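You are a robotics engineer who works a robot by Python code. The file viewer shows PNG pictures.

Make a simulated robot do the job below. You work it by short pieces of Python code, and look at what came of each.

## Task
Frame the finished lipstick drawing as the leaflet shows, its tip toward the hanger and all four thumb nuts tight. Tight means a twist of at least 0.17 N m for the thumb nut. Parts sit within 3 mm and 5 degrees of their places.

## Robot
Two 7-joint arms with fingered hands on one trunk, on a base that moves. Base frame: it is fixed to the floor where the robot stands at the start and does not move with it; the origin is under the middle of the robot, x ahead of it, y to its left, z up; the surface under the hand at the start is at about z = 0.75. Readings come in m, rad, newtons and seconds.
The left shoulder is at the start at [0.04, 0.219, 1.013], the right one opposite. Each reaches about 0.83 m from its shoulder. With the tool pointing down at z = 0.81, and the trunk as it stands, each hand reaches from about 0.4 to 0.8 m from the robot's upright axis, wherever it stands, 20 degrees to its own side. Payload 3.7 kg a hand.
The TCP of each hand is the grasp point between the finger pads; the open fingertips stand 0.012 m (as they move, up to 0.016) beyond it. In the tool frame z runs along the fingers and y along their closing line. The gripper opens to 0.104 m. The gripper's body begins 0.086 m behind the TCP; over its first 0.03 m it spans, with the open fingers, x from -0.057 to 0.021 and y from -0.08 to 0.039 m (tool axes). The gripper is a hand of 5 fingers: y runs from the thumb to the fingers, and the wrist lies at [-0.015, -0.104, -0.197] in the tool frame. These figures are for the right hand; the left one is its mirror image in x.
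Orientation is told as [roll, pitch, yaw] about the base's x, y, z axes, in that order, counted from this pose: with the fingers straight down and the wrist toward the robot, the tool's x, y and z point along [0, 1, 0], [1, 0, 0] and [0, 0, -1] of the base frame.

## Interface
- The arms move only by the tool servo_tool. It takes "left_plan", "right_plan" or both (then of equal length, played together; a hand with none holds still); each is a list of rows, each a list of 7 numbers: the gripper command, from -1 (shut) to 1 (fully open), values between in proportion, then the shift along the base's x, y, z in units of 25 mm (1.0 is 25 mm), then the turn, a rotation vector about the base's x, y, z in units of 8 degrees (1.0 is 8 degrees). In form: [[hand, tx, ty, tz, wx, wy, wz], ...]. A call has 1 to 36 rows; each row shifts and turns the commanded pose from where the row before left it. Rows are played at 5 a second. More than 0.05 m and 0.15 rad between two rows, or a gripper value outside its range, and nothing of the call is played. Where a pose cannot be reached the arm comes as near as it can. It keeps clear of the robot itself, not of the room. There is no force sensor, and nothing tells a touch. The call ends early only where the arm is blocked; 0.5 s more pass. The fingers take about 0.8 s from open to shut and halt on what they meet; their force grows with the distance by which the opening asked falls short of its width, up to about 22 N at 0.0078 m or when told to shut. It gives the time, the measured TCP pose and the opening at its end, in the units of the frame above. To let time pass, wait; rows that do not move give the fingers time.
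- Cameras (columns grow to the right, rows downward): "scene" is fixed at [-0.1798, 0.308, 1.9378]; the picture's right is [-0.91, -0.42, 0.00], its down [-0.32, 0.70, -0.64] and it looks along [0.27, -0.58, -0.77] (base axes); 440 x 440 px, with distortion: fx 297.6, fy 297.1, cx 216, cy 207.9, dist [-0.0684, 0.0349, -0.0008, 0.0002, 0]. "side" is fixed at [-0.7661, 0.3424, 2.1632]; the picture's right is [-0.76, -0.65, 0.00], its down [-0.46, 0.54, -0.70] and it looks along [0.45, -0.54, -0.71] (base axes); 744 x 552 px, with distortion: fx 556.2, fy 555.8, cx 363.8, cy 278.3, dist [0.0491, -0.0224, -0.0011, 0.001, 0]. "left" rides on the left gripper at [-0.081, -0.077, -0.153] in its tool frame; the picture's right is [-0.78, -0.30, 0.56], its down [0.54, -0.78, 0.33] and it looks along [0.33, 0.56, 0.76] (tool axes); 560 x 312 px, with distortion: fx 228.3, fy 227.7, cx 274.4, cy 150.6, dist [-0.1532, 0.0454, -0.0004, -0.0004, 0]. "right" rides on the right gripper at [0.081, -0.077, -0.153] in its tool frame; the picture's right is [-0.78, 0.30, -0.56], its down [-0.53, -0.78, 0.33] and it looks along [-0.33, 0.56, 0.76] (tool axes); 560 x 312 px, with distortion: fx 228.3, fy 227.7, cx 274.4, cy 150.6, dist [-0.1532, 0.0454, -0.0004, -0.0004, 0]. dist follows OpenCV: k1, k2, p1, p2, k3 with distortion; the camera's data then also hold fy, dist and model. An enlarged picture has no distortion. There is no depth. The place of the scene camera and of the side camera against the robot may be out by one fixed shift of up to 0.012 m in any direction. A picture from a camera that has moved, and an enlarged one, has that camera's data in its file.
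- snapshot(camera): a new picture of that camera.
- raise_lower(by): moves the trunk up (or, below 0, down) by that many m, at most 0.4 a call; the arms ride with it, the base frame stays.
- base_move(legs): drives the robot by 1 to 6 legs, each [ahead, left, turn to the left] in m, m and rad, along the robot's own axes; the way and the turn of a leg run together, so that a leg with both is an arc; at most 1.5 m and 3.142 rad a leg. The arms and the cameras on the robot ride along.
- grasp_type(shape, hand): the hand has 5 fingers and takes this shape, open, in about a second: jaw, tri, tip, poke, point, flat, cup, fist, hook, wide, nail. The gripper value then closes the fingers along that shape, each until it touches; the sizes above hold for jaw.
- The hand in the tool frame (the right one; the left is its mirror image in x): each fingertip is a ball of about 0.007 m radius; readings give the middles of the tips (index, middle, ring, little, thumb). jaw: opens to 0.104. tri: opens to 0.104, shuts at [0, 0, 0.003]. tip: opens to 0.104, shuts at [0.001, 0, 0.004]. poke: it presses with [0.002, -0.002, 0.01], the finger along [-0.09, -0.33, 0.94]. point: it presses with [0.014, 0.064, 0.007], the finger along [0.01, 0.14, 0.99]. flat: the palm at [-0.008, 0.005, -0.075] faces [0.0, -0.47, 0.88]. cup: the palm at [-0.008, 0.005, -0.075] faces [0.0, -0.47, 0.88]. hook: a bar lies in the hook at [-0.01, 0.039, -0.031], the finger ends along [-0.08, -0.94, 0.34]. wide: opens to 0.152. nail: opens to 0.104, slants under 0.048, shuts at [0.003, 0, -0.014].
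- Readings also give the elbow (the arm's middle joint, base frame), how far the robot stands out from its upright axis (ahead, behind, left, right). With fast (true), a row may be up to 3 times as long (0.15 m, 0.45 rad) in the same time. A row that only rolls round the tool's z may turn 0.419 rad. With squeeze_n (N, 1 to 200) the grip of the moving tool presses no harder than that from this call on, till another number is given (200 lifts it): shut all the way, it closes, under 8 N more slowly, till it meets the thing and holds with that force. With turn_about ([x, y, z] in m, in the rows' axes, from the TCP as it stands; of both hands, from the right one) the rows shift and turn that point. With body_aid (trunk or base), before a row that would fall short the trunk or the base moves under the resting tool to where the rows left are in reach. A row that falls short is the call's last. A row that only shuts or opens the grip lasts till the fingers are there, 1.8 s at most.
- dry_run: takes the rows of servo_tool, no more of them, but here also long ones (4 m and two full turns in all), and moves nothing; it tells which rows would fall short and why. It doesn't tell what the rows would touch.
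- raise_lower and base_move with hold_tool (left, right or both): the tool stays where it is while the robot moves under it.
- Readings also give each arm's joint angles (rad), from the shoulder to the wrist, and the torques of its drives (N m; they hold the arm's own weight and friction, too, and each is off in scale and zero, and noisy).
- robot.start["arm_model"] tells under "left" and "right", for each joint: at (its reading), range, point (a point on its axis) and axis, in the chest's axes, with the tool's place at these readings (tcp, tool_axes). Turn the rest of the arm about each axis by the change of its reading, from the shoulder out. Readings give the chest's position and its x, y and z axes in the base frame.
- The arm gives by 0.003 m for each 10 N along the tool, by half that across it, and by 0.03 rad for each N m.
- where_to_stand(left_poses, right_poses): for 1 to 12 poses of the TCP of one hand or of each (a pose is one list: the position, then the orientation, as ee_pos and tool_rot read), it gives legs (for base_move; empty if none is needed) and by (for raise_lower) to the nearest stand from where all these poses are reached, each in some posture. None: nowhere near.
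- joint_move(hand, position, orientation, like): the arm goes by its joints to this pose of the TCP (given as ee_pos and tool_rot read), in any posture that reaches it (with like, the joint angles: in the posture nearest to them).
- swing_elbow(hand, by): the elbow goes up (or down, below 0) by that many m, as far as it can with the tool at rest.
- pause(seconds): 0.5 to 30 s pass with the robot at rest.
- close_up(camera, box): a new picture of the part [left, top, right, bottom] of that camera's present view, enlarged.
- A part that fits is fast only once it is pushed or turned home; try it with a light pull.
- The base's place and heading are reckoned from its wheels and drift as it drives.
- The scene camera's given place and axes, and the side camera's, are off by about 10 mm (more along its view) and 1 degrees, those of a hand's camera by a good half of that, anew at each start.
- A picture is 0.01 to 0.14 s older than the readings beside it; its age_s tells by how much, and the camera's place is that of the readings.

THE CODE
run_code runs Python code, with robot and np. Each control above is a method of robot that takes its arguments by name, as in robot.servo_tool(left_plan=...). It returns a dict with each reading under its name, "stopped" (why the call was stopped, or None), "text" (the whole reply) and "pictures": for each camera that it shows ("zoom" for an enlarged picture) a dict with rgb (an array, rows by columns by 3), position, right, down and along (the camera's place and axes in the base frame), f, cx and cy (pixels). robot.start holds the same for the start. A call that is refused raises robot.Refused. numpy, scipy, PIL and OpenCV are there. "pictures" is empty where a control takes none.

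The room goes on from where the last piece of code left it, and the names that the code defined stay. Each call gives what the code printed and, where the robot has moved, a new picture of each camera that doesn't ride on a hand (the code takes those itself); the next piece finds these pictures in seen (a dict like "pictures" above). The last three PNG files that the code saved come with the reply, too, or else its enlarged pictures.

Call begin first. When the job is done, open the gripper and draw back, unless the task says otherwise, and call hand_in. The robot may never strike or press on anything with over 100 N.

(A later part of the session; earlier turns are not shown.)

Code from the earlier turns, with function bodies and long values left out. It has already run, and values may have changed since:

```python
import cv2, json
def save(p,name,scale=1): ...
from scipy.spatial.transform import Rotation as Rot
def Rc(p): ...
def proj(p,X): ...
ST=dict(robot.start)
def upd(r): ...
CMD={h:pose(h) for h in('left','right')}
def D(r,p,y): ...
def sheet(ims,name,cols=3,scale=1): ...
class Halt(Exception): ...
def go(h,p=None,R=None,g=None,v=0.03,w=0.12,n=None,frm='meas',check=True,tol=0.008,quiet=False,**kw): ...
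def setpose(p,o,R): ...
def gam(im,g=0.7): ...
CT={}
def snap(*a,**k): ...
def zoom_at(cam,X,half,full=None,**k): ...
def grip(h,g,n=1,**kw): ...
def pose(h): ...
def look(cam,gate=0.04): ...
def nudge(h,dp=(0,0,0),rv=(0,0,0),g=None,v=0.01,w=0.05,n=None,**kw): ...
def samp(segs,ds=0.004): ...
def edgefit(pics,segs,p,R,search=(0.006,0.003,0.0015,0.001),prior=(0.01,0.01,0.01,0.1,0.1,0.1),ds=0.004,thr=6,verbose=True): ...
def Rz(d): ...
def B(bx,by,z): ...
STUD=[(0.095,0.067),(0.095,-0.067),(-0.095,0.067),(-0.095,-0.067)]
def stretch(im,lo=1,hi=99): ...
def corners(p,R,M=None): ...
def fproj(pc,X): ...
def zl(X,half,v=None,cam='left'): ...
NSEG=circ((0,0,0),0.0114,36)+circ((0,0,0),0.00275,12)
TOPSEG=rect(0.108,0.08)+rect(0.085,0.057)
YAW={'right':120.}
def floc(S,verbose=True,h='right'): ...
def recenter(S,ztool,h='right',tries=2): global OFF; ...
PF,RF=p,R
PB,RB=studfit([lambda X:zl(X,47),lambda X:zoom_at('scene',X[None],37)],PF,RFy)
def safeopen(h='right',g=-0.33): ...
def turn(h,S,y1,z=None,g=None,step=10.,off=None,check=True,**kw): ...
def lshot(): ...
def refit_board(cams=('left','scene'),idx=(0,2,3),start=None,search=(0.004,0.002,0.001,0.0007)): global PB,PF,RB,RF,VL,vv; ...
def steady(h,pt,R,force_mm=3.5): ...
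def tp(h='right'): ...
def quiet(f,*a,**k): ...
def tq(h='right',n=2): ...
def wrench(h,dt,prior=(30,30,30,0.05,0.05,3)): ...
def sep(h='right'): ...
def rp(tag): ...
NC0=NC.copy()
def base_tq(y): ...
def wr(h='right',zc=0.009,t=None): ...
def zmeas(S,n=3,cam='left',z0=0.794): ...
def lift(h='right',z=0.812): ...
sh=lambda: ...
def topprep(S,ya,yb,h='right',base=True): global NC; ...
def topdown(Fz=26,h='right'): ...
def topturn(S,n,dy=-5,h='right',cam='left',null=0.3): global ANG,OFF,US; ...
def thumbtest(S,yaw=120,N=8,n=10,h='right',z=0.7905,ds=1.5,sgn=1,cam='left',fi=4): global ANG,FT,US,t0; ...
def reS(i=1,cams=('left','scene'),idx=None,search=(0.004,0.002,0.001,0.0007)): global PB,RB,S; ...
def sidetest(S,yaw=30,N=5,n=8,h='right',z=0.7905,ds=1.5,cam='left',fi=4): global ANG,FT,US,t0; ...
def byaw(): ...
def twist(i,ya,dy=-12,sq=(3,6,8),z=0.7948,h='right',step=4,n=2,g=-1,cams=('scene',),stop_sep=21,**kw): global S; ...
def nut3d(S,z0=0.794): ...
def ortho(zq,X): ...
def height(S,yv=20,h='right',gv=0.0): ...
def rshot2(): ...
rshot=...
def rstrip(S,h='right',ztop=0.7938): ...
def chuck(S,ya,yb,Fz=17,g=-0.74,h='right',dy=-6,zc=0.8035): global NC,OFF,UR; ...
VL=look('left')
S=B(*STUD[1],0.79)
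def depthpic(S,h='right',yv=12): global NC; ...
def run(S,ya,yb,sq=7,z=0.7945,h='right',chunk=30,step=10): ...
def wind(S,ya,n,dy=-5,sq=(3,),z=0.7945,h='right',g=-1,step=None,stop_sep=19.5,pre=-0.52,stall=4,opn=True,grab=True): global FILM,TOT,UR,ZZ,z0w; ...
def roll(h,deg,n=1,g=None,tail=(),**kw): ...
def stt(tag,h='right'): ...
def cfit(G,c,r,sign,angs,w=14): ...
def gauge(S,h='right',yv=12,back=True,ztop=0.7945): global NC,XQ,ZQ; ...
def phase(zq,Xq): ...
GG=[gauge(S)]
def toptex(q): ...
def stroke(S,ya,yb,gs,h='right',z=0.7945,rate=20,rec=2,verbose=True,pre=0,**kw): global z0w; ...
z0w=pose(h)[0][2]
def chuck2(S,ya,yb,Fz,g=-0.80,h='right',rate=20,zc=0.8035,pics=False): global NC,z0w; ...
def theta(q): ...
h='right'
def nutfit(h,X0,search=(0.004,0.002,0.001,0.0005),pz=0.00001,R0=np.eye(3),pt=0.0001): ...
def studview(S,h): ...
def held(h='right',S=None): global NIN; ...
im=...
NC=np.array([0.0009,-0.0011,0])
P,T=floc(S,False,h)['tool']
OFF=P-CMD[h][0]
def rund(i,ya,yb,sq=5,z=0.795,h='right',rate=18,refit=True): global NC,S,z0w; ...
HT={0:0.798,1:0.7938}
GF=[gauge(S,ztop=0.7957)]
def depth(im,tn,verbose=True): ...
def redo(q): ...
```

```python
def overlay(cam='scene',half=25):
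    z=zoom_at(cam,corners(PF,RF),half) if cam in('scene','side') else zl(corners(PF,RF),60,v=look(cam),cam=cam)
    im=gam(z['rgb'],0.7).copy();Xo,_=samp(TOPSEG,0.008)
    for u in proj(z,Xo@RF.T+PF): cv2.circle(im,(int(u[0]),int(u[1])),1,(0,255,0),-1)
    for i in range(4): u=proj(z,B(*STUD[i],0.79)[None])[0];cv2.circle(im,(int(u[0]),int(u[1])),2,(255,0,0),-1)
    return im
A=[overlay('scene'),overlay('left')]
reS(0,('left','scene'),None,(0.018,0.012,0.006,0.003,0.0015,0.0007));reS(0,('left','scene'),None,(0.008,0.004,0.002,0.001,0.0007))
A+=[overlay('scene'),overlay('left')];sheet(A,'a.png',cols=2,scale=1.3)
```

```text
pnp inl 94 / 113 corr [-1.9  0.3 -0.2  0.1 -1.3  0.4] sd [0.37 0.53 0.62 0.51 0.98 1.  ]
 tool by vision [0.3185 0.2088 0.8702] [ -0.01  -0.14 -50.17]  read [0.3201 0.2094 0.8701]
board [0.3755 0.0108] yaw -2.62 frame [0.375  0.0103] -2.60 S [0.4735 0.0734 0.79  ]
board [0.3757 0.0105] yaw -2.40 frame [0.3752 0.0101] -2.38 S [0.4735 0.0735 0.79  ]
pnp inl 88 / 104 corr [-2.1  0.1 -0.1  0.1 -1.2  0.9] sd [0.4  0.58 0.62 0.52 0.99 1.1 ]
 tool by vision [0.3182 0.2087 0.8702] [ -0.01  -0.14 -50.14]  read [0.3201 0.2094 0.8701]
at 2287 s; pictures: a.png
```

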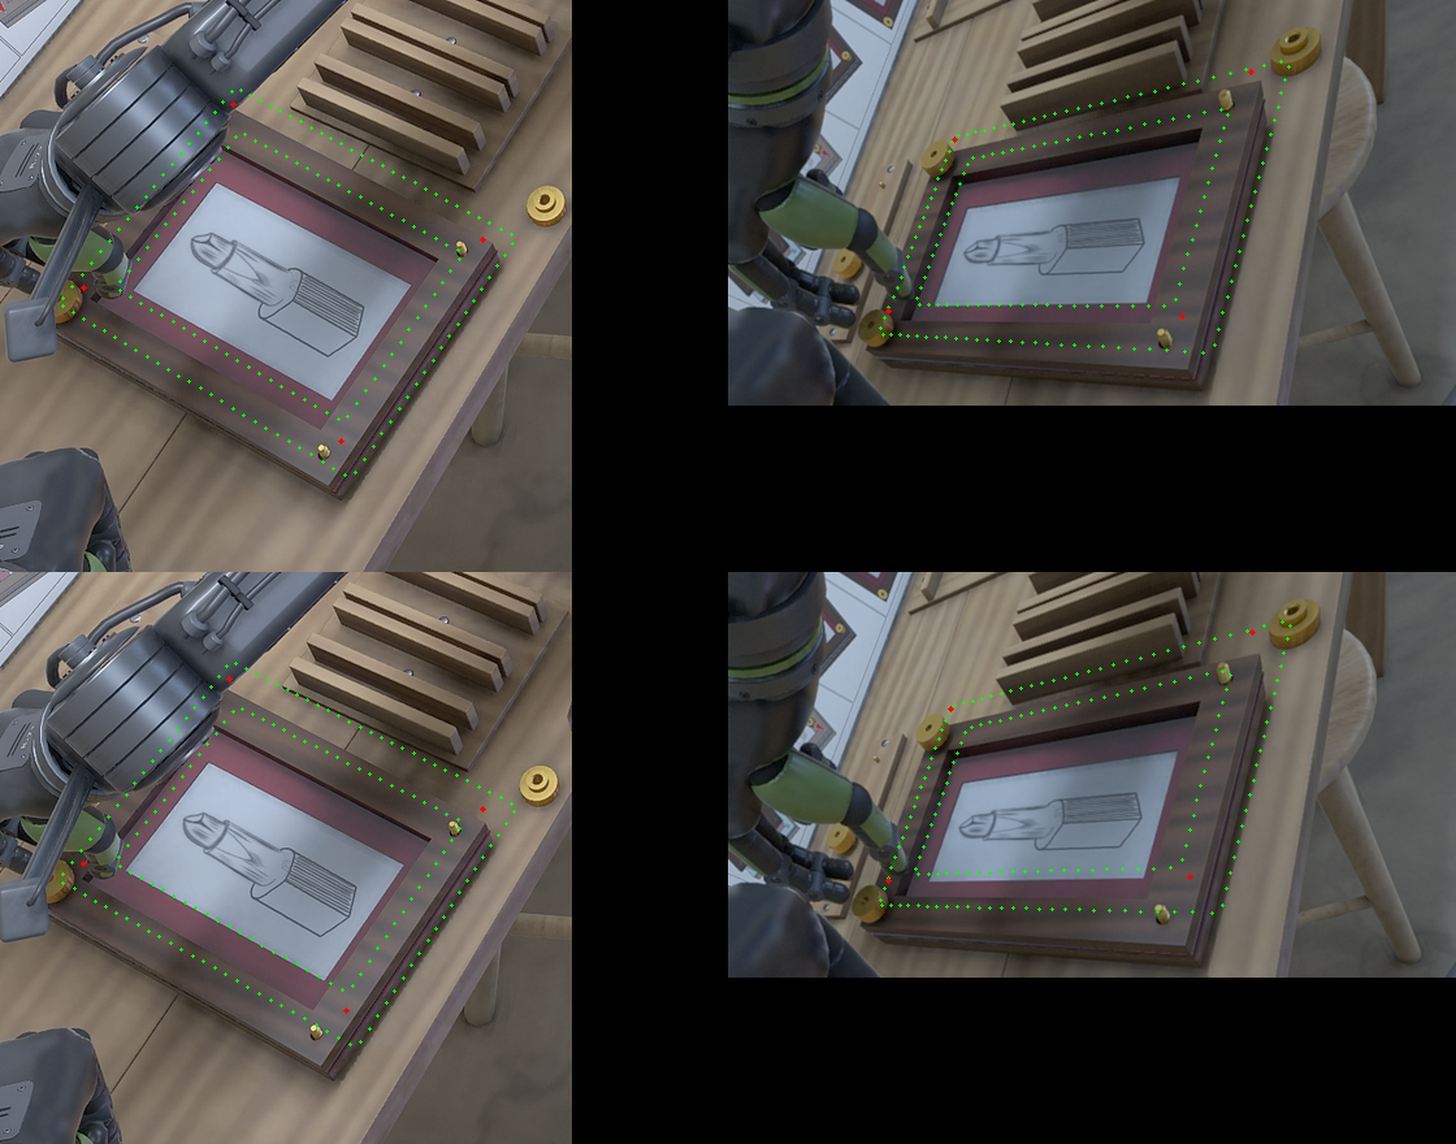

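```python
PF=np.array([0.3785,0.030,0.7803]);RF=Rz(-3.5);PB=np.array([0.379,0.0305,0.7652]);RB=Rz(-3.5)
reS(0,('left','scene'),None,(0.004,0.002,0.001,0.0007));reS(0,('left','scene'),(2,3),(0.002,0.001,0.0007))
def rect(z,P,R,hx,hy,res=0.0004,zz=0.768):
    a,b=np.meshgrid(np.arange(-hx,hx,res),np.arange(-hy,hy,res));G=np.r_[P[:2],zz]+np.stack([a,b,0*a],-1)@R.T
    uv=fproj(z,G).astype(np.float32);return cv2.remap(np.asarray(z['rgb']).astype(np.float32),uv[...,0],uv[...,1],cv2.INTER_LINEAR)
zs=zoom_at('scene',corners(PF,RF),25);TPL=rect(zs,PF,RF,0.075,0.048)
sheet([overlay('scene'),overlay('left'),TPL],'a.png',cols=3,scale=1.1)
```

```text
board [0.3787 0.0292] yaw -3.45 frame [0.3782 0.0287] -3.45 S [0.4776 0.0904 0.79  ]
board [0.3771 0.0308] yaw -3.05 frame [0.3781 0.0282] -3.79 S [0.4755 0.0927 0.79  ]
pnp inl 101 / 123 corr [-2.   0.2  0.   0.2 -1.1  0.8] sd [0.39 0.55 0.6  0.49 0.96 1.05]
 tool by vision [0.3183 0.2087 0.8703] [ -0.01  -0.12 -50.15]  read [0.3201 0.2094 0.8701]
at 2287 s; pictures: a.png
```

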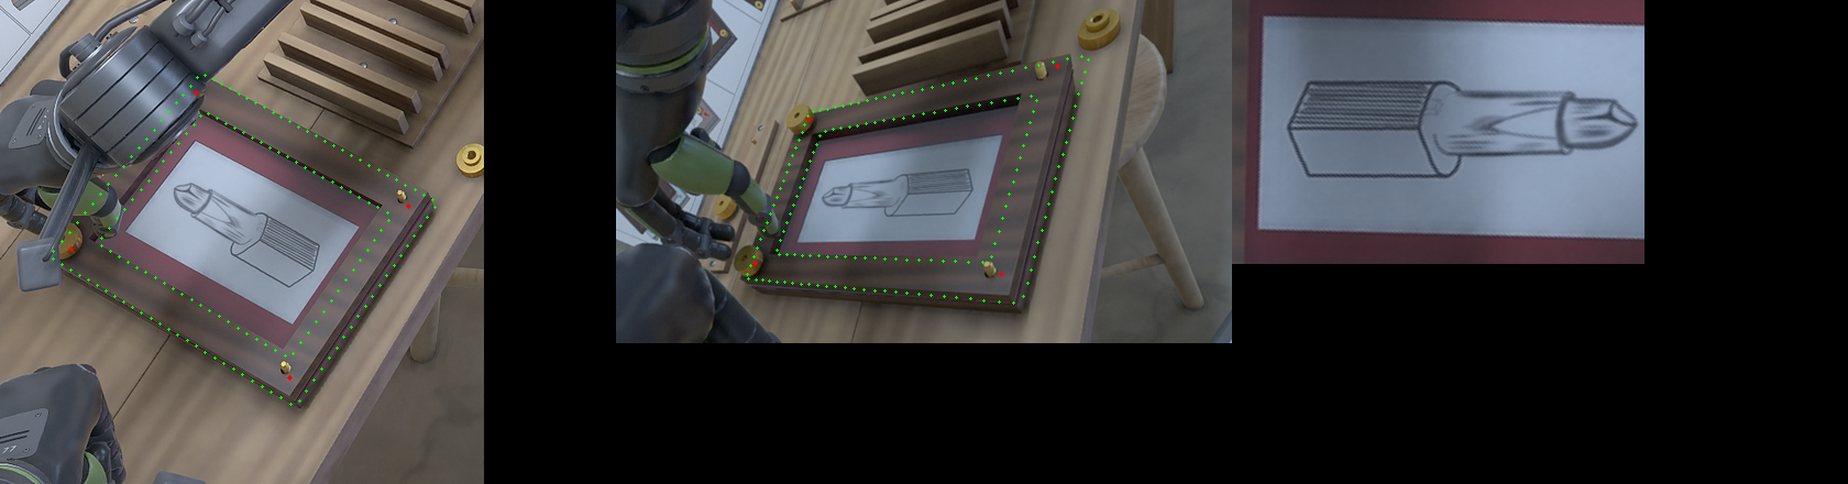

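```python
PF=np.array([0.3858,0.0275,0.7803]);RF=Rz(-2.4);PB=np.array([0.3863,0.028,0.7652]);RB=Rz(-2.4)
reS(0,('left','scene'),None,(0.003,0.002,0.001,0.0007));reS(0,('left','scene'),(2,3),(0.002,0.001,0.0007))
zs=zoom_at('scene',corners(PF,RF),25);TPL=rect(zs,PF,RF,0.078,0.048)
sheet([overlay('scene'),overlay('left'),TPL],'a.png',cols=3,scale=1.1)
```

```text
board [0.388  0.0265] yaw -2.61 frame [0.3875 0.026 ] -2.61 S [0.486  0.0891 0.79  ]
board [0.3877 0.0256] yaw -2.16 frame [0.3874 0.0261] -2.63 S [0.4852 0.089  0.79  ]
pnp inl 88 / 108 corr [-1.9  0.1  0.4  0.5 -0.5  0.7] sd [0.44 0.62 0.67 0.54 1.06 1.19]
 tool by vision [0.3184 0.2087 0.8706] [ -0.03  -0.09 -50.15]  read [0.3201 0.2094 0.8701]
at 2287 s; pictures: a.png
```

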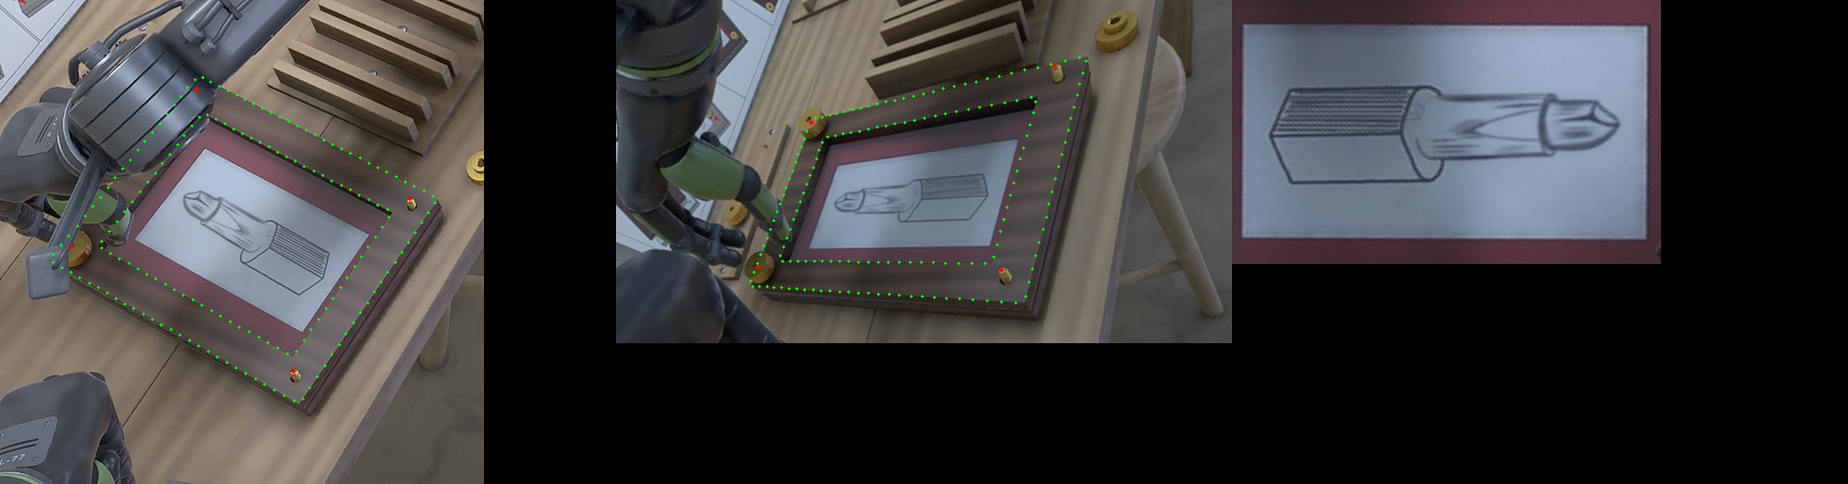

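```python
def feat(im):
    g=np.log(im[...,1]+10);return cv2.GaussianBlur(g,(0,0),1.5)-cv2.GaussianBlur(g,(0,0),12)
TF=feat(TPL);RELB=(RF.T@(PB-PF),0.2)
def track(i=None,cams=('scene','left'),fine=True,verbose=True):
    global PF,RF,PB,RB,S,VL
    best=None;y0=np.degrees(np.arctan2(RF[1,0],RF[0,0]))
    for c in cams:
        if c in('scene','side'): z=zoom_at(c,corners(PF,RF),35)
        else: VL=quiet(look,c);z=zl(corners(PF,RF),70,cam=c)
        for dy in np.arange(-8,8.1,0.5):
            R=Rz(y0+dy);m=cv2.matchTemplate(feat(rect(z,PF,R,0.078+0.03,0.048+0.03)),TF,cv2.TM_CCOEFF_NORMED);_,v,_,l=cv2.minMaxLoc(m)
            if best is None or v>best[0]: best=(v,c,y0+dy,PF+R@np.array([l[0]*0.0004-0.03,l[1]*0.0004-0.03,0]))
        if best[0]>0.75: break
    if best[0]<0.4: raise Halt('board lost %s'%(best,))
    P0=PF.copy();PF,RF=best[3],Rz(best[2])
    if fine: quiet(refit_board,cams=tuple(c for c in cams if c in('left','scene')),idx=(),search=(0.0015,0.001,0.0007))
    RB=Rz(np.degrees(np.arctan2(RF[1,0],RF[0,0]))+RELB[1]);PB=np.r_[(PF+RF@RELB[0])[:2],0.7652]
    if i is not None: S=B(*STUD[i],0.79)
    if verbose: print('  track %s %.2f frame'%(best[1],best[0]),PF[:2].round(4),'%.2f'%np.degrees(np.arctan2(RF[1,0],RF[0,0])),'moved',((PF-P0)[:2]*1000).round(1),'fine-coarse',((PF-best[3])[:2]*1000).round(1))
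track(0);GF.pop();GF.append(gauge(S,ztop=0.7945));redo(GF[-1]);track(0)
save({'rgb':gam(GF[-1]['zq']['rgb'],0.8)},'a.png')
```

```text
track scene 0.99 frame [0.3879 0.026 ] -2.63 moved [ 0.4 -0.2] fine-coarse [ 0.4 -0.2]
  depth 4.112 phase 14.2 (amp 0.053) nut-S [-0.6  0.8]
depth 4.112 mm (hole r 114.0 sd 0.43, tip r 59.4 sd 0.49 dx 0.6) tan 3.402
   ph 14.2 [-150.01   70.16  -60.52]
  track scene 0.98 frame [0.3874 0.0261] -2.63 moved [-0.5  0.1] fine-coarse [-0.1  0.1]
at 2291 s; pictures: scene, side, a.png
```

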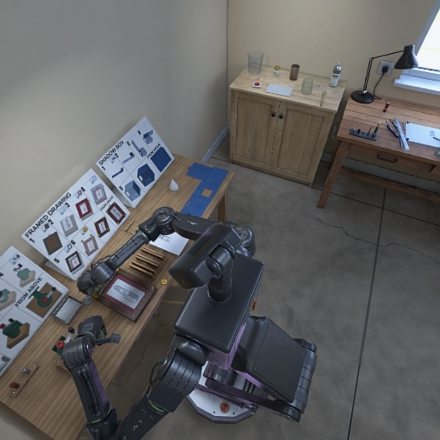

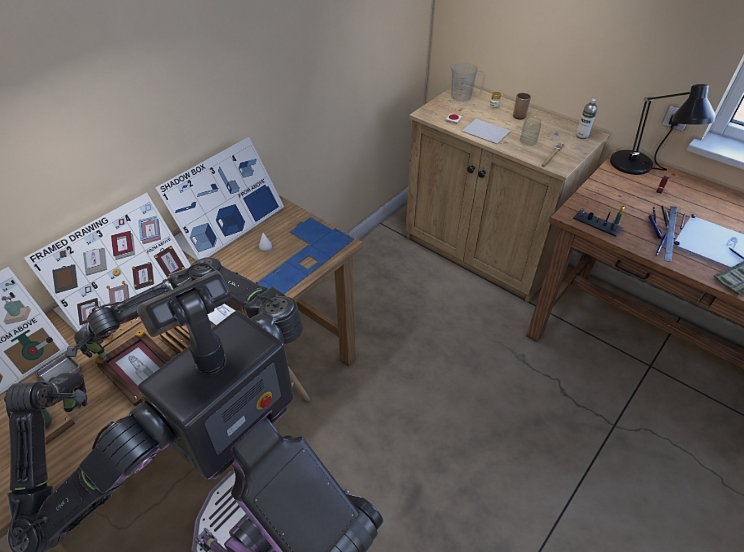

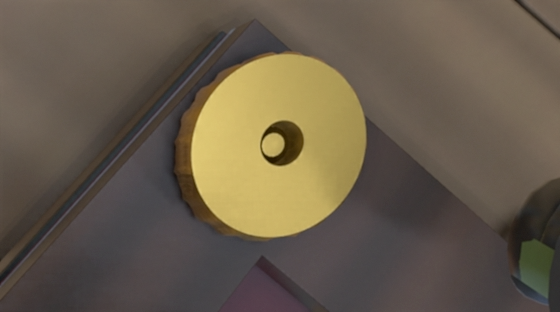

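```python
h='right';nudge(h,(0,0,0.02),quiet=True,v=0.03);track(1)
go(h,np.r_[S[:2],0.825]-OFF,D(0,0,12),frm='cmd',v=0.05,quiet=True);YAW[h]=12
go('left',np.r_[B(-0.04,0.066)[:2],0.84],D(0,0,-50),frm='cmd',v=0.05);steady('left',B(-0.04,0.066),D(0,0,-50),force_mm=5);track(1)
GG.append(gauge(S));redo(GG[-1]);S[:2]=GG[-1]['X'][:2]
def orbit(S,ya,yb,N,h='right',z=0.7948,rate=15,waits=3,base=True):
    global NC,TB
    NC=NC0.copy();quiet(grip,h,-0.3);th=np.array(ST[h+'_fingertips'][4])
    if CMD[h][0][2]+OFF[2]<0.811: nudge(h,(0,0,0.812-OFF[2]-CMD[h][0][2]),v=0.02,quiet=True)
    NCp=np.array([0,-0.0255+0.0184-N/1200.-N/4000.,0])
    if base:
        NC=NCp;quiet(turn,h,S,ya,step=8,fast=True);quiet(turn,h,S,yb,step=rate,fast=True,check=False);TB=[np.array(ST[h+'_joint torques'])]
        for i in range(waits): upd(robot.pause(seconds=0.5));TB.append(np.array(ST[h+'_joint torques']))
    NC=NC0.copy();quiet(turn,h,S,ya,step=15,fast=True);go(h,np.r_[S[:2],z]-OFF-CMD[h][1]@NC,CMD[h][1],frm='cmd',v=0.015,quiet=True);quiet(recenter,S,z,h,2)
    NC=NCp;go(h,np.r_[S[:2],z]-OFF-CMD[h][1]@NC,CMD[h][1],frm='cmd',v=0.012,quiet=True,tol=0.03)
    t=ST['time_s'];quiet(turn,h,S,yb,step=rate,fast=True,check=False);t1=t+0.2*np.ceil(abs(yb-ya)/rate);rec=[(ST['time_s'],np.array(ST[h+'_joint torques']),pose(h),np.array(ST[h+'_fingertips'][4]))]
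    for i in range(waits): upd(robot.pause(seconds=0.5));rec.append((ST['time_s'],np.array(ST[h+'_joint torques']),pose(h),np.array(ST[h+'_fingertips'][4])))
    P,T=floc(S,False,h)['tool'];im=rshot()
    for (tt,tq_,(pm,Rm),th) in rec:
        w=wrench(h,tq_-np.mean(TB,0))[0];c=P+(pm-rec[-1][2][0])+T@th;r=(c-S)[:2];rho=np.linalg.norm(r);n_=r/rho;Fn=-w[:2]@n_;Ft=n_[0]*w[1]-n_[1]*w[0]
        print('  t %.2f N %.1f Ft %.1f Fz %.1f rho %.1f az-yaw %.0f'%(tt-t1,Fn,Ft,w[2],rho*1000,(np.degrees(np.arctan2(r[1],r[0]))-YAW[h])%360-180),'defl',((Rm.T@(pm-CMD[h][0]))*1000).round(1))
    NC=NC0.copy();go(h,np.r_[S[:2],z]-OFF-CMD[h][1]@NC,CMD[h][1],frm='cmd',v=0.012,quiet=True,tol=0.03);return im
im=orbit(S,100,25,5);GG.append(gauge(S));redo(GG[-1]);track(1);save({'rgb':im},'a.png')
```

```text
track scene 0.99 frame [0.3875 0.0261] -2.61 moved [ 0.1 -0. ] fine-coarse [ 0.1 -0. ]
Traceback (most recent call last):
  File "code273", line 3, in <module>
    go('left',np.r_[B(-0.04,0.066)[:2],0.84],D(0,0,-50),frm='cmd',v=0.05);steady('left',B(-0.04,0.066),D(0,0,-50),force_mm=5);track(1)
                    ~^^^^^^^^^^^^^
TypeError: B() missing 1 required positional argument: 'z'
at 2293 s; pictures: scene, side, 7759_zoom.png, 7761_zoom.png, 7763_zoom.png
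```

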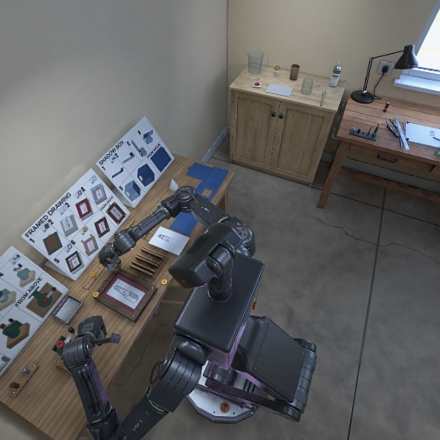

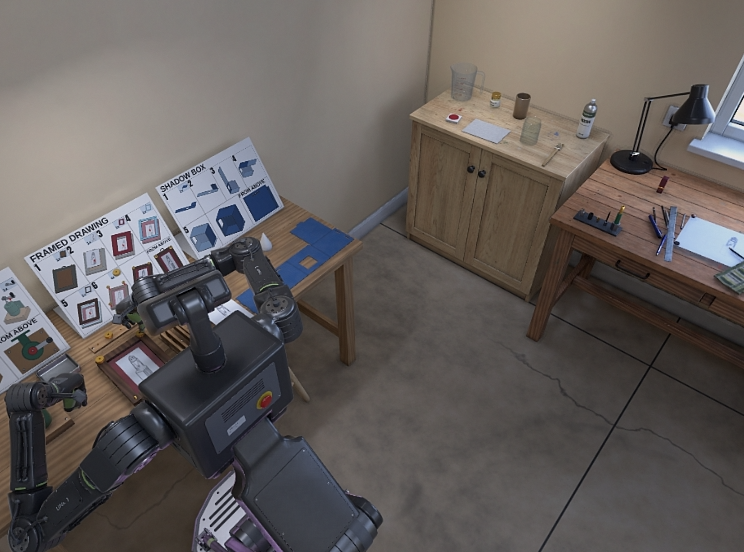

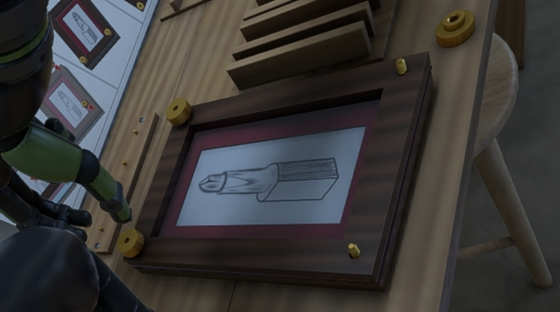

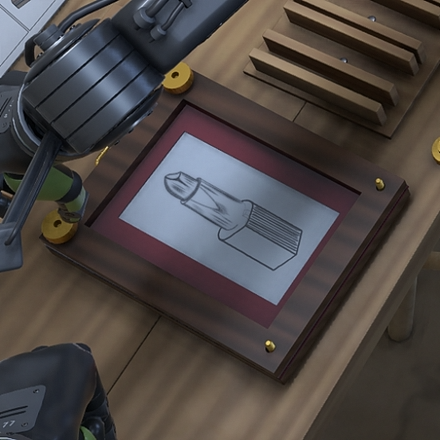

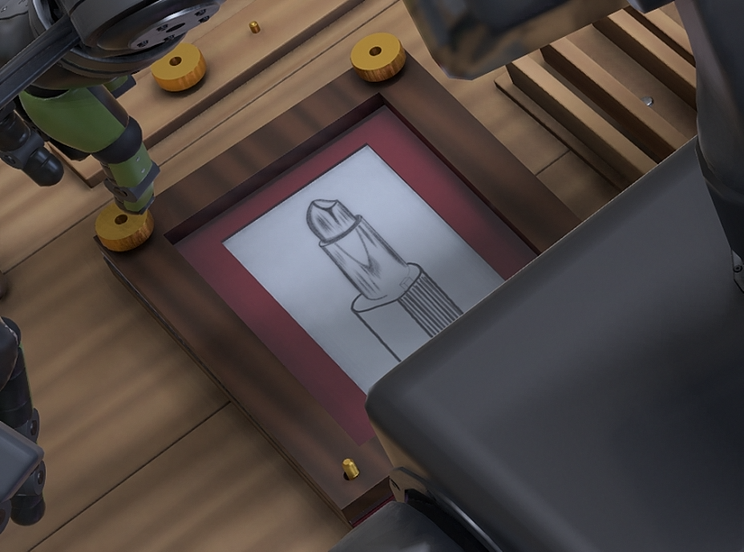

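```python
pt=B(-0.04,0.066,0.78)
go('left',np.r_[pt[:2],0.84],D(0,0,-50),frm='cmd',v=0.05);steady('left',pt,D(0,0,-50),force_mm=5);track(1)
GG.append(gauge(S));redo(GG[-1]);S[:2]=GG[-1]['X'][:2]
def orbit(S,ya,yb,N,h='right',z=0.7948,rate=15,waits=3,base=True):
    global NC,TB
    NC=NC0.copy();quiet(grip,h,-0.3);th=np.array(ST[h+'_fingertips'][4])
    if CMD[h][0][2]+OFF[2]<0.811: nudge(h,(0,0,0.812-OFF[2]-CMD[h][0][2]),v=0.02,quiet=True)
    NCp=np.array([0,-0.0255+0.0184-N/1200.-N/4000.,0])
    if base:
        NC=NCp;quiet(turn,h,S,ya,step=8,fast=True);quiet(turn,h,S,yb,step=rate,fast=True,check=False);TB=[np.array(ST[h+'_joint torques'])]
        for i in range(waits): upd(robot.pause(seconds=0.5));TB.append(np.array(ST[h+'_joint torques']))
    NC=NC0.copy();quiet(turn,h,S,ya,step=15,fast=True);go(h,np.r_[S[:2],z]-OFF-CMD[h][1]@NC,CMD[h][1],frm='cmd',v=0.015,quiet=True);quiet(recenter,S,z,h,2)
    NC=NCp;go(h,np.r_[S[:2],z]-OFF-CMD[h][1]@NC,CMD[h][1],frm='cmd',v=0.012,quiet=True,tol=0.03)
    t=ST['time_s'];quiet(turn,h,S,yb,step=rate,fast=True,check=False);t1=t+0.2*np.ceil(abs(yb-ya)/rate);rec=[(ST['time_s'],np.array(ST[h+'_joint torques']),pose(h),np.array(ST[h+'_fingertips'][4]))]
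    for i in range(waits): upd(robot.pause(seconds=0.5));rec.append((ST['time_s'],np.array(ST[h+'_joint torques']),pose(h),np.array(ST[h+'_fingertips'][4])))
    P,T=floc(S,False,h)['tool'];im=rshot()
    for (tt,tq_,(pm,Rm),th) in rec:
        w=wrench(h,tq_-np.mean(TB,0))[0];c=P+(pm-rec[-1][2][0])+T@th;r=(c-S)[:2];rho=np.linalg.norm(r);n_=r/rho;Fn=-w[:2]@n_;Ft=n_[0]*w[1]-n_[1]*w[0]
        print('  t %.2f N %.1f Ft %.1f Fz %.1f rho %.1f az-yaw %.0f'%(tt-t1,Fn,Ft,w[2],rho*1000,(np.degrees(np.arctan2(r[1],r[0]))-YAW[h])%360-180),'defl',((Rm.T@(pm-CMD[h][0]))*1000).round(1))
    NC=NC0.copy();go(h,np.r_[S[:2],z]-OFF-CMD[h][1]@NC,CMD[h][1],frm='cmd',v=0.012,quiet=True,tol=0.03);return im
im=orbit(S,100,25,5);GG.append(gauge(S));redo(GG[-1]);track(1);save({'rgb':im},'a.png')
```

```text
left at [0.3497 0.0926 0.8409] err mm [-0.8 -0.6  0.9] deg [ 0.16 -0.01 -0.27] open 0.0 elbow [0.1559, 0.3621, 0.8565]
 steady tip [0.353  0.0898 0.7898] shoulder 10.75 -> 6.72 elbow [0.1284, 0.3656, 0.8411]
  track left 0.74 frame [0.3874 0.0261] -2.63 moved [-0.  0.] fine-coarse [ 0.8 -0. ]
  depth 4.115 phase 1.0 (amp 0.023) nut-S [-0.2  0.9]
depth 4.115 mm (hole r 113.9 sd 0.52, tip r 59.6 sd 0.55 dx 0.1) tan 3.236
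   ph 1.0 [-149.97   70.23  -60.45]
  t 0.50 N 2.8 Ft -0.1 Fz -2.1 rho 17.4 az-yaw -4 defl [ 1.2 -0.4 -1.2]
  t 1.00 N 3.1 Ft -0.2 Fz -2.4 rho 17.3 az-yaw -3 defl [ 0.7 -0.4 -1. ]
  t 1.50 N 3.6 Ft -0.4 Fz -2.9 rho 17.2 az-yaw -2 defl [ 0.6 -0.2 -1. ]
  t 2.00 N 2.9 Ft -0.3 Fz -1.6 rho 17.2 az-yaw -2 defl [ 0.6 -0.2 -0.9]
  depth 4.026 phase 0.6 (amp 0.024) nut-S [-0.7  0.1]
depth 4.026 mm (hole r 114.3 sd 0.44, tip r 59.9 sd 0.52 dx -0.0) tan 3.203
   ph 0.6 [-149.81   70.44  -60.71]
  track left 0.74 frame [0.388  0.0258] -2.42 moved [ 0.5 -0.3] fine-coarse [1.8 0. ]
at 2321 s; pictures: scene, side, a.png
```

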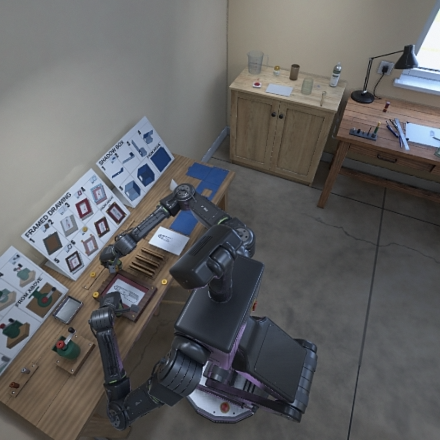

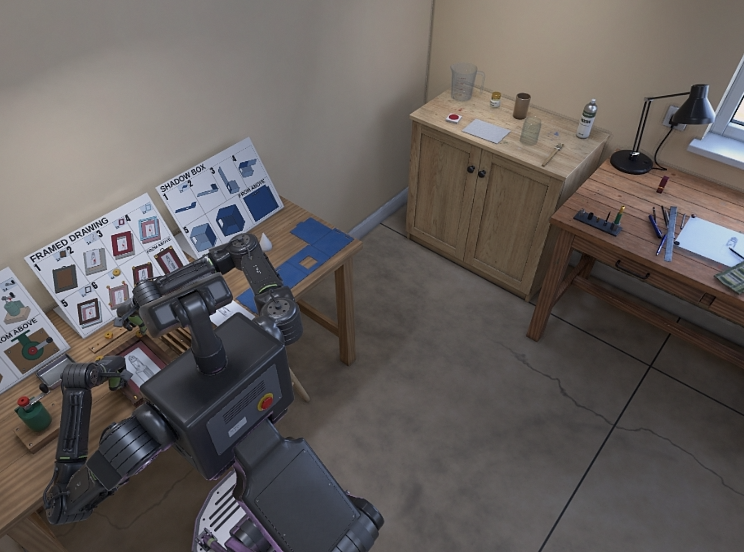

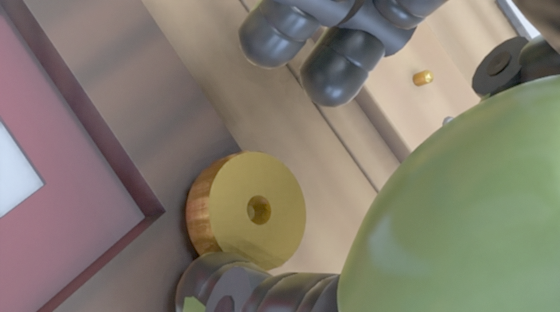

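```python
def gauge(S,h='right',yv=12,back=True,ztop=0.7942,verbose=True):
    global NC
    NC=NC0.copy()
    if CMD[h][0][2]+OFF[2]<0.811: nudge(h,(0,0,0.813-OFF[2]-CMD[h][0][2]),v=0.02,quiet=True)
    Rr=D(0,0,yv);quiet(turn,h,S,yv,step=20,fast=True);p0=CMD[h][0].copy()
    go(h,np.r_[S[:2],0.818]-Rr@np.array([0.035 if h=='right' else -0.035,-0.042,0])-OFF,Rr,frm='cmd',quiet=True,v=0.05);quiet(grip,h,0.3)
    w=floc(np.r_[S[:2],0.794],False,h);zq=w['zz'][3];Xq,_=edgefit([zq],NSEG,np.r_[S[:2],ztop],np.eye(3),search=(0.003,0.002,0.001,0.0005,0.0004),prior=(0.003,0.003,0.00001,0.0001,0.0001,0.0001),ds=0.001,thr=3,verbose=False)
    o=np.array(zq['position']);d=(Xq-o)[:2];L=np.linalg.norm(d);d/=L;tan0=(o[2]-Xq[2])/L
    v=quiet(look,h);ray=Rc(v['full'])@Rc(w['full']).T@(Xq-o);tan=-ray[2]/np.linalg.norm(ray[:2])
    a,b=np.meshgrid(np.arange(-4,4,0.025),np.arange(-4,4,0.025));G=Xq+np.r_[-d,0]*b[...,None]/1000+np.r_[d[1],-d[0],0]*a[...,None]/1000
    uv=fproj(zq,G).astype(np.float32);im=stretch(cv2.remap(np.asarray(zq['rgb']),uv[...,0],uv[...,1],cv2.INTER_CUBIC))
    if back: go(h,p0,Rr,frm='cmd',quiet=True,v=0.05,g=-0.4)
    try: dd=depth(im,tan,False)
    except Exception: dd=np.nan
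    ph,amp,st=phase(zq,Xq);ph=(ph-np.degrees(np.arctan2(RF[1,0],RF[0,0])))%18
    if verbose: print('  depth %.3f (floc %.3f) phase %.1f (amp %.3f) nut-S'%(dd,dd*tan0/tan,ph,amp),((Xq-S)[:2]*1000).round(1))
    return dict(d=dd,ph=ph,im=im,st=st,zq=zq,X=Xq)
GG.append(gauge(S));GG.append(gauge(S))
for k in range(2):
    im=orbit(S,125,-20,5,waits=1);GG.append(gauge(S));track(1,fine=True)
sheet([q['im'] for q in GG[-6:]],'a.png')
```

```text
depth 4.041 (floc 4.040) phase 2.6 (amp 0.020) nut-S [-1.   0.9]
  depth 4.072 (floc 4.075) phase 3.4 (amp 0.022) nut-S [-1.2  0.8]
  t 0.40 N 2.6 Ft -2.4 Fz -3.6 rho 16.9 az-yaw 6 defl [ 0.3 -0.7 -1.1]
  t 0.90 N 2.6 Ft -2.0 Fz -3.5 rho 16.8 az-yaw 7 defl [ 0.2 -0.6 -1. ]
  depth 4.057 (floc 4.043) phase 3.5 (amp 0.024) nut-S [-1.5  0.9]
  track left 0.74 frame [0.3883 0.0255] -2.13 moved [ 0.3 -0.3] fine-coarse [ 1.9 -0.4]
  t 0.50 N 2.0 Ft -2.0 Fz -1.6 rho 18.2 az-yaw 7 defl [ 0.7  0.1 -1. ]
  t 1.10 N 2.0 Ft -2.2 Fz -2.9 rho 16.7 az-yaw 8 defl [ 0.7  1.7 -1.1]
  depth 4.058 (floc 4.061) phase 3.7 (amp 0.025) nut-S [-1.6  0.9]
  track left 0.75 frame [0.3868 0.0257] -2.03 moved [-1.5  0.2] fine-coarse [ 0.9 -0.2]
at 2367 s; pictures: scene, side, a.png
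```

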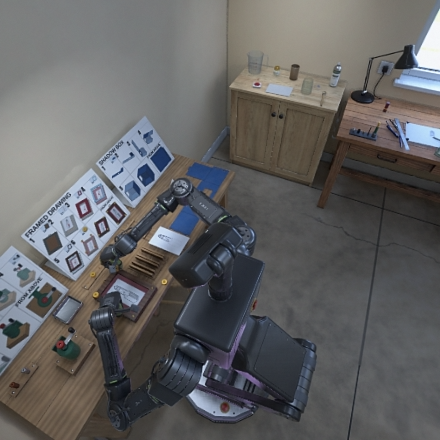

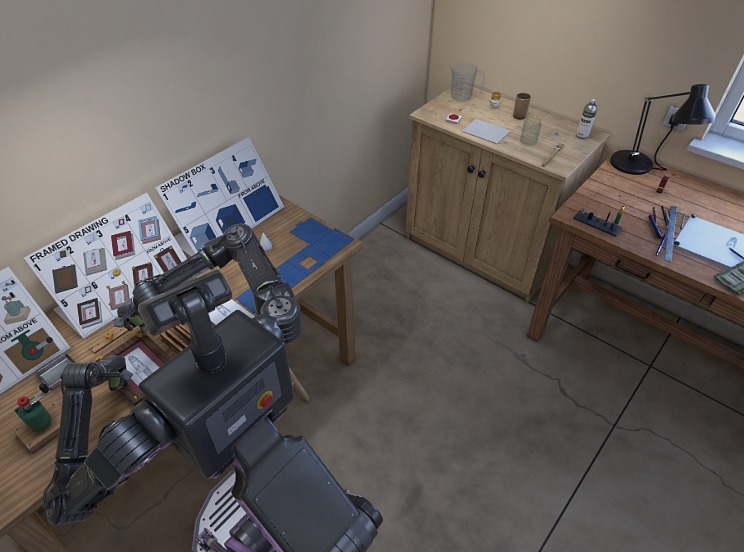

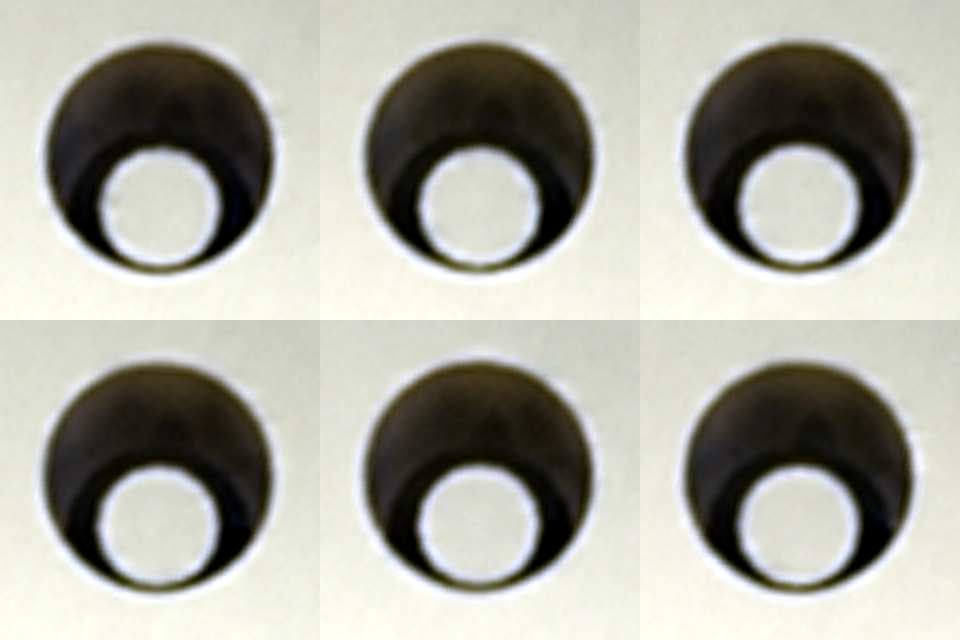

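```python
S[:2]=GG[-1]['X'][:2];F=[]
for N in (9,13):
    F.append(orbit(S,70,-10,N,waits=2));print(tp());GG.append(gauge(S));S[:2]=GG[-1]['X'][:2]
track(1);sheet(F,'a.png',cols=2)
```

```text
t 0.50 N 3.7 Ft -0.4 Fz -2.9 rho 18.7 az-yaw 10 defl [ 1.7 -1.1 -1.9]
  t 1.20 N 4.4 Ft 1.8 Fz -2.4 rho 16.6 az-yaw -16 defl [ 4.6  0.7 -2. ]
  t 2.00 N 4.5 Ft 1.5 Fz -3.0 rho 16.6 az-yaw -15 defl [ 4.4  0.7 -2.1]
[[8.8, 24.9, 4.5], [-8.6, 24.4, 3.5], [0.4, -26.0, 3.5]]
  depth 4.076 (floc 4.076) phase 4.4 (amp 0.016) nut-S [-1.3  0.3]
  t 0.50 N 5.6 Ft -2.4 Fz -3.2 rho 13.9 az-yaw 13 defl [ 1.7  0.5 -0.7]
  t 1.00 N 5.7 Ft -1.6 Fz -2.5 rho 13.9 az-yaw 17 defl [-0.7  0.8 -1.6]
  t 1.70 N 5.3 Ft -1.9 Fz -2.2 rho 13.8 az-yaw 17 defl [-0.8  1.  -1.6]
[[8.9, 24.8, 4.2], [-9.4, 25.1, 4.3], [-0.3, -25.9, 3.0]]
  depth 4.112 (floc 4.101) phase 2.3 (amp 0.026) nut-S [0.1 0. ]
  track left 0.73 frame [0.3883 0.0258] -1.90 moved [1.5 0. ] fine-coarse [ 1.9 -0.8]
at 2405 s; pictures: scene, side, a.png
```

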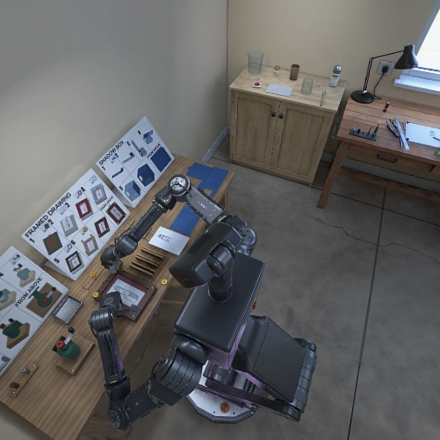

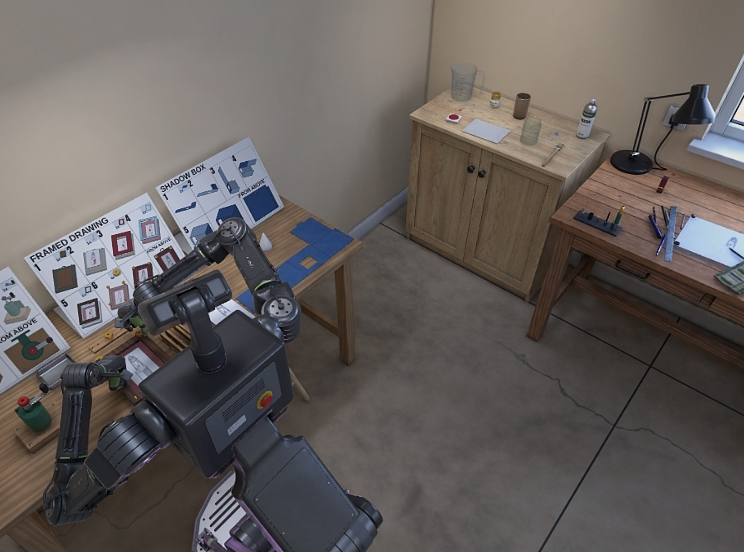

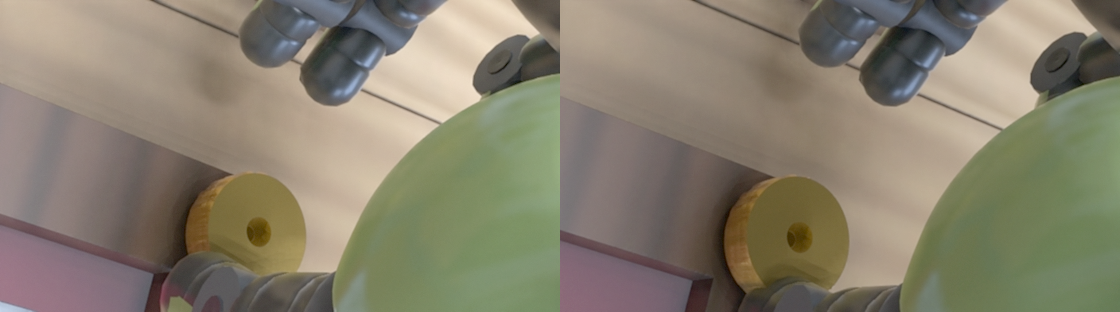

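```python
def intool(h,guess):
    f=snap(h);o,C=np.array(f['position']),Rc(f);T=C@CT[h][1].T;P=o-T@CT[h][0];X0=P+T@guess
    z=zoom_at(h,(X0-[0,0,0.003])[None],47,full=f);setpose(z,o,C)
    best=None
    X,_=edgefit([z],NSEG,X0,np.eye(3),search=(0.004,0.003,0.002,0.001,0.0005,0.0004),prior=(0.01,0.01,0.0005,0.0001,0.0001,0.0001),ds=0.001,thr=3,verbose=False)
    im=gam(z['rgb'],0.6).copy()
    for a in np.radians(np.arange(0,360,15)):
        u=proj(z,(X+np.array([0.0114*np.cos(a),0.0114*np.sin(a),0]))[None])[0];cv2.circle(im,(int(u[0]),int(u[1])),1,(255,0,0),-1)
    return T.T@(X-P),im
def probe(S,ya,pre=(0,3,6,9),z=0.7948,h='right'):
    global NC
    NC=NC0.copy();quiet(grip,h,-0.3);quiet(turn,h,S,ya,step=15,fast=True);go(h,np.r_[S[:2],z]-OFF-CMD[h][1]@NC,CMD[h][1],frm='cmd',v=0.015,quiet=True);quiet(recenter,S,z,h,2)
    p0,R0=CMD[h];go(h,p0+R0@np.array([0,0.005,0]),R0,frm='cmd',quiet=True,v=0.008);t0=tq(h,1);r0=pose(h)[0]-CMD[h][0];g=np.array([0,-0.005,0.0006]);out='';g,im=intool(h,g);last=-2
    for d in pre:
        go(h,p0+R0@np.array([0,0.0071+d/1000,0]),R0,frm='cmd',quiet=True,v=0.008,tol=0.03);w=wrench(h,tq(h,0)-t0)[0];g,im=intool(h,g-[0,(d-last)/2000,0]);last=d
        out+=' | %d: rho %.1f x %.1f z %.1f F %s rd %.1f'%(d,g[1]*1000+25.5,g[0]*1000,g[2]*1000,(R0.T@w[:3]).round(1),(R0.T@(pose(h)[0]-CMD[h][0]-r0))[1]*1000)
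    go(h,p0,R0,frm='cmd',quiet=True,v=0.012,tol=0.03);print(ya,out);return im
F=[probe(S,ya) for ya in (-10,5,20,35,50,65)];sheet(F,'a.png')
```

```text
-10  | 0: rho 16.9 x 0.6 z 0.1 F [-0.2  0.8  0.9] rd -0.8 | 3: rho 14.0 x 0.0 z -0.0 F [-1.3  1.8  1.6] rd -0.6 | 6: rho 10.9 x -0.9 z 0.1 F [-1.9  2.4  3.8] rd 0.4 | 9: rho 8.4 x -1.5 z 0.1 F [-3.3  3.8  4.2] rd -1.8
5  | 0: rho 17.6 x 1.3 z 0.2 F [-0.2 -0.1  0.3] rd -0.9 | 3: rho 13.9 x 2.0 z 0.4 F [-0.1  2.4  2.5] rd 0.9 | 6: rho 11.8 x 1.0 z 0.4 F [-0.3  2.6  1.6] rd -2.1 | 9: rho 9.3 x 0.9 z 0.5 F [-0.3  3.9  1.9] rd -1.8
20  | 0: rho 17.8 x -0.1 z 0.0 F [-0.3  0.5  0.8] rd -0.3 | 3: rho 14.0 x 0.1 z 0.0 F [-0.7  2.7  2.4] rd -0.7 | 6: rho 12.1 x -0.6 z -0.0 F [-1.3  2.8  2.1] rd -2.1 | 9: rho 8.3 x -1.4 z 0.1 F [-3.7  3.1  3.7] rd -1.5
35  | 0: rho 18.6 x 1.6 z -0.1 F [-0.4  1.9  1. ] rd 0.5 | 3: rho 16.0 x 1.3 z -0.3 F [-0.8  0.3 -0.5] rd 0.3 | 6: rho 12.6 x 0.5 z -0.4 F [-1.7  3.   2.7] rd -0.6 | 9: rho 9.4 x 0.2 z -0.3 F [-3.   2.8  2.3] rd 1.2
50  | 0: rho 17.8 x 2.6 z 0.0 F [ 0.4 -0.5 -0. ] rd 1.0 | 3: rho 15.6 x 2.1 z -0.2 F [0.1 1.2 0.9] rd -0.5 | 6: rho 11.8 x 3.1 z -0.1 F [0.4 3.9 3.8] rd 0.8 | 9: rho 9.3 x 3.2 z -0.1 F [0.1 4.3 2.9] rd -1.9
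65  | 0: rho 18.7 x 1.2 z -0.1 F [ 0.6 -0.2 -0.5] rd -0.4 | 3: rho 15.5 x 1.6 z -0.2 F [-0.   1.7  0.9] rd 0.3 | 6: rho 12.5 x 1.9 z -0.2 F [-0.5  2.7  1.9] rd -0.5 | 9: rho 10.8 x 2.0 z -0.3 F [-0.7  3.3  0.8] rd -2.3
at 2446 s; pictures: scene, side, a.png
```

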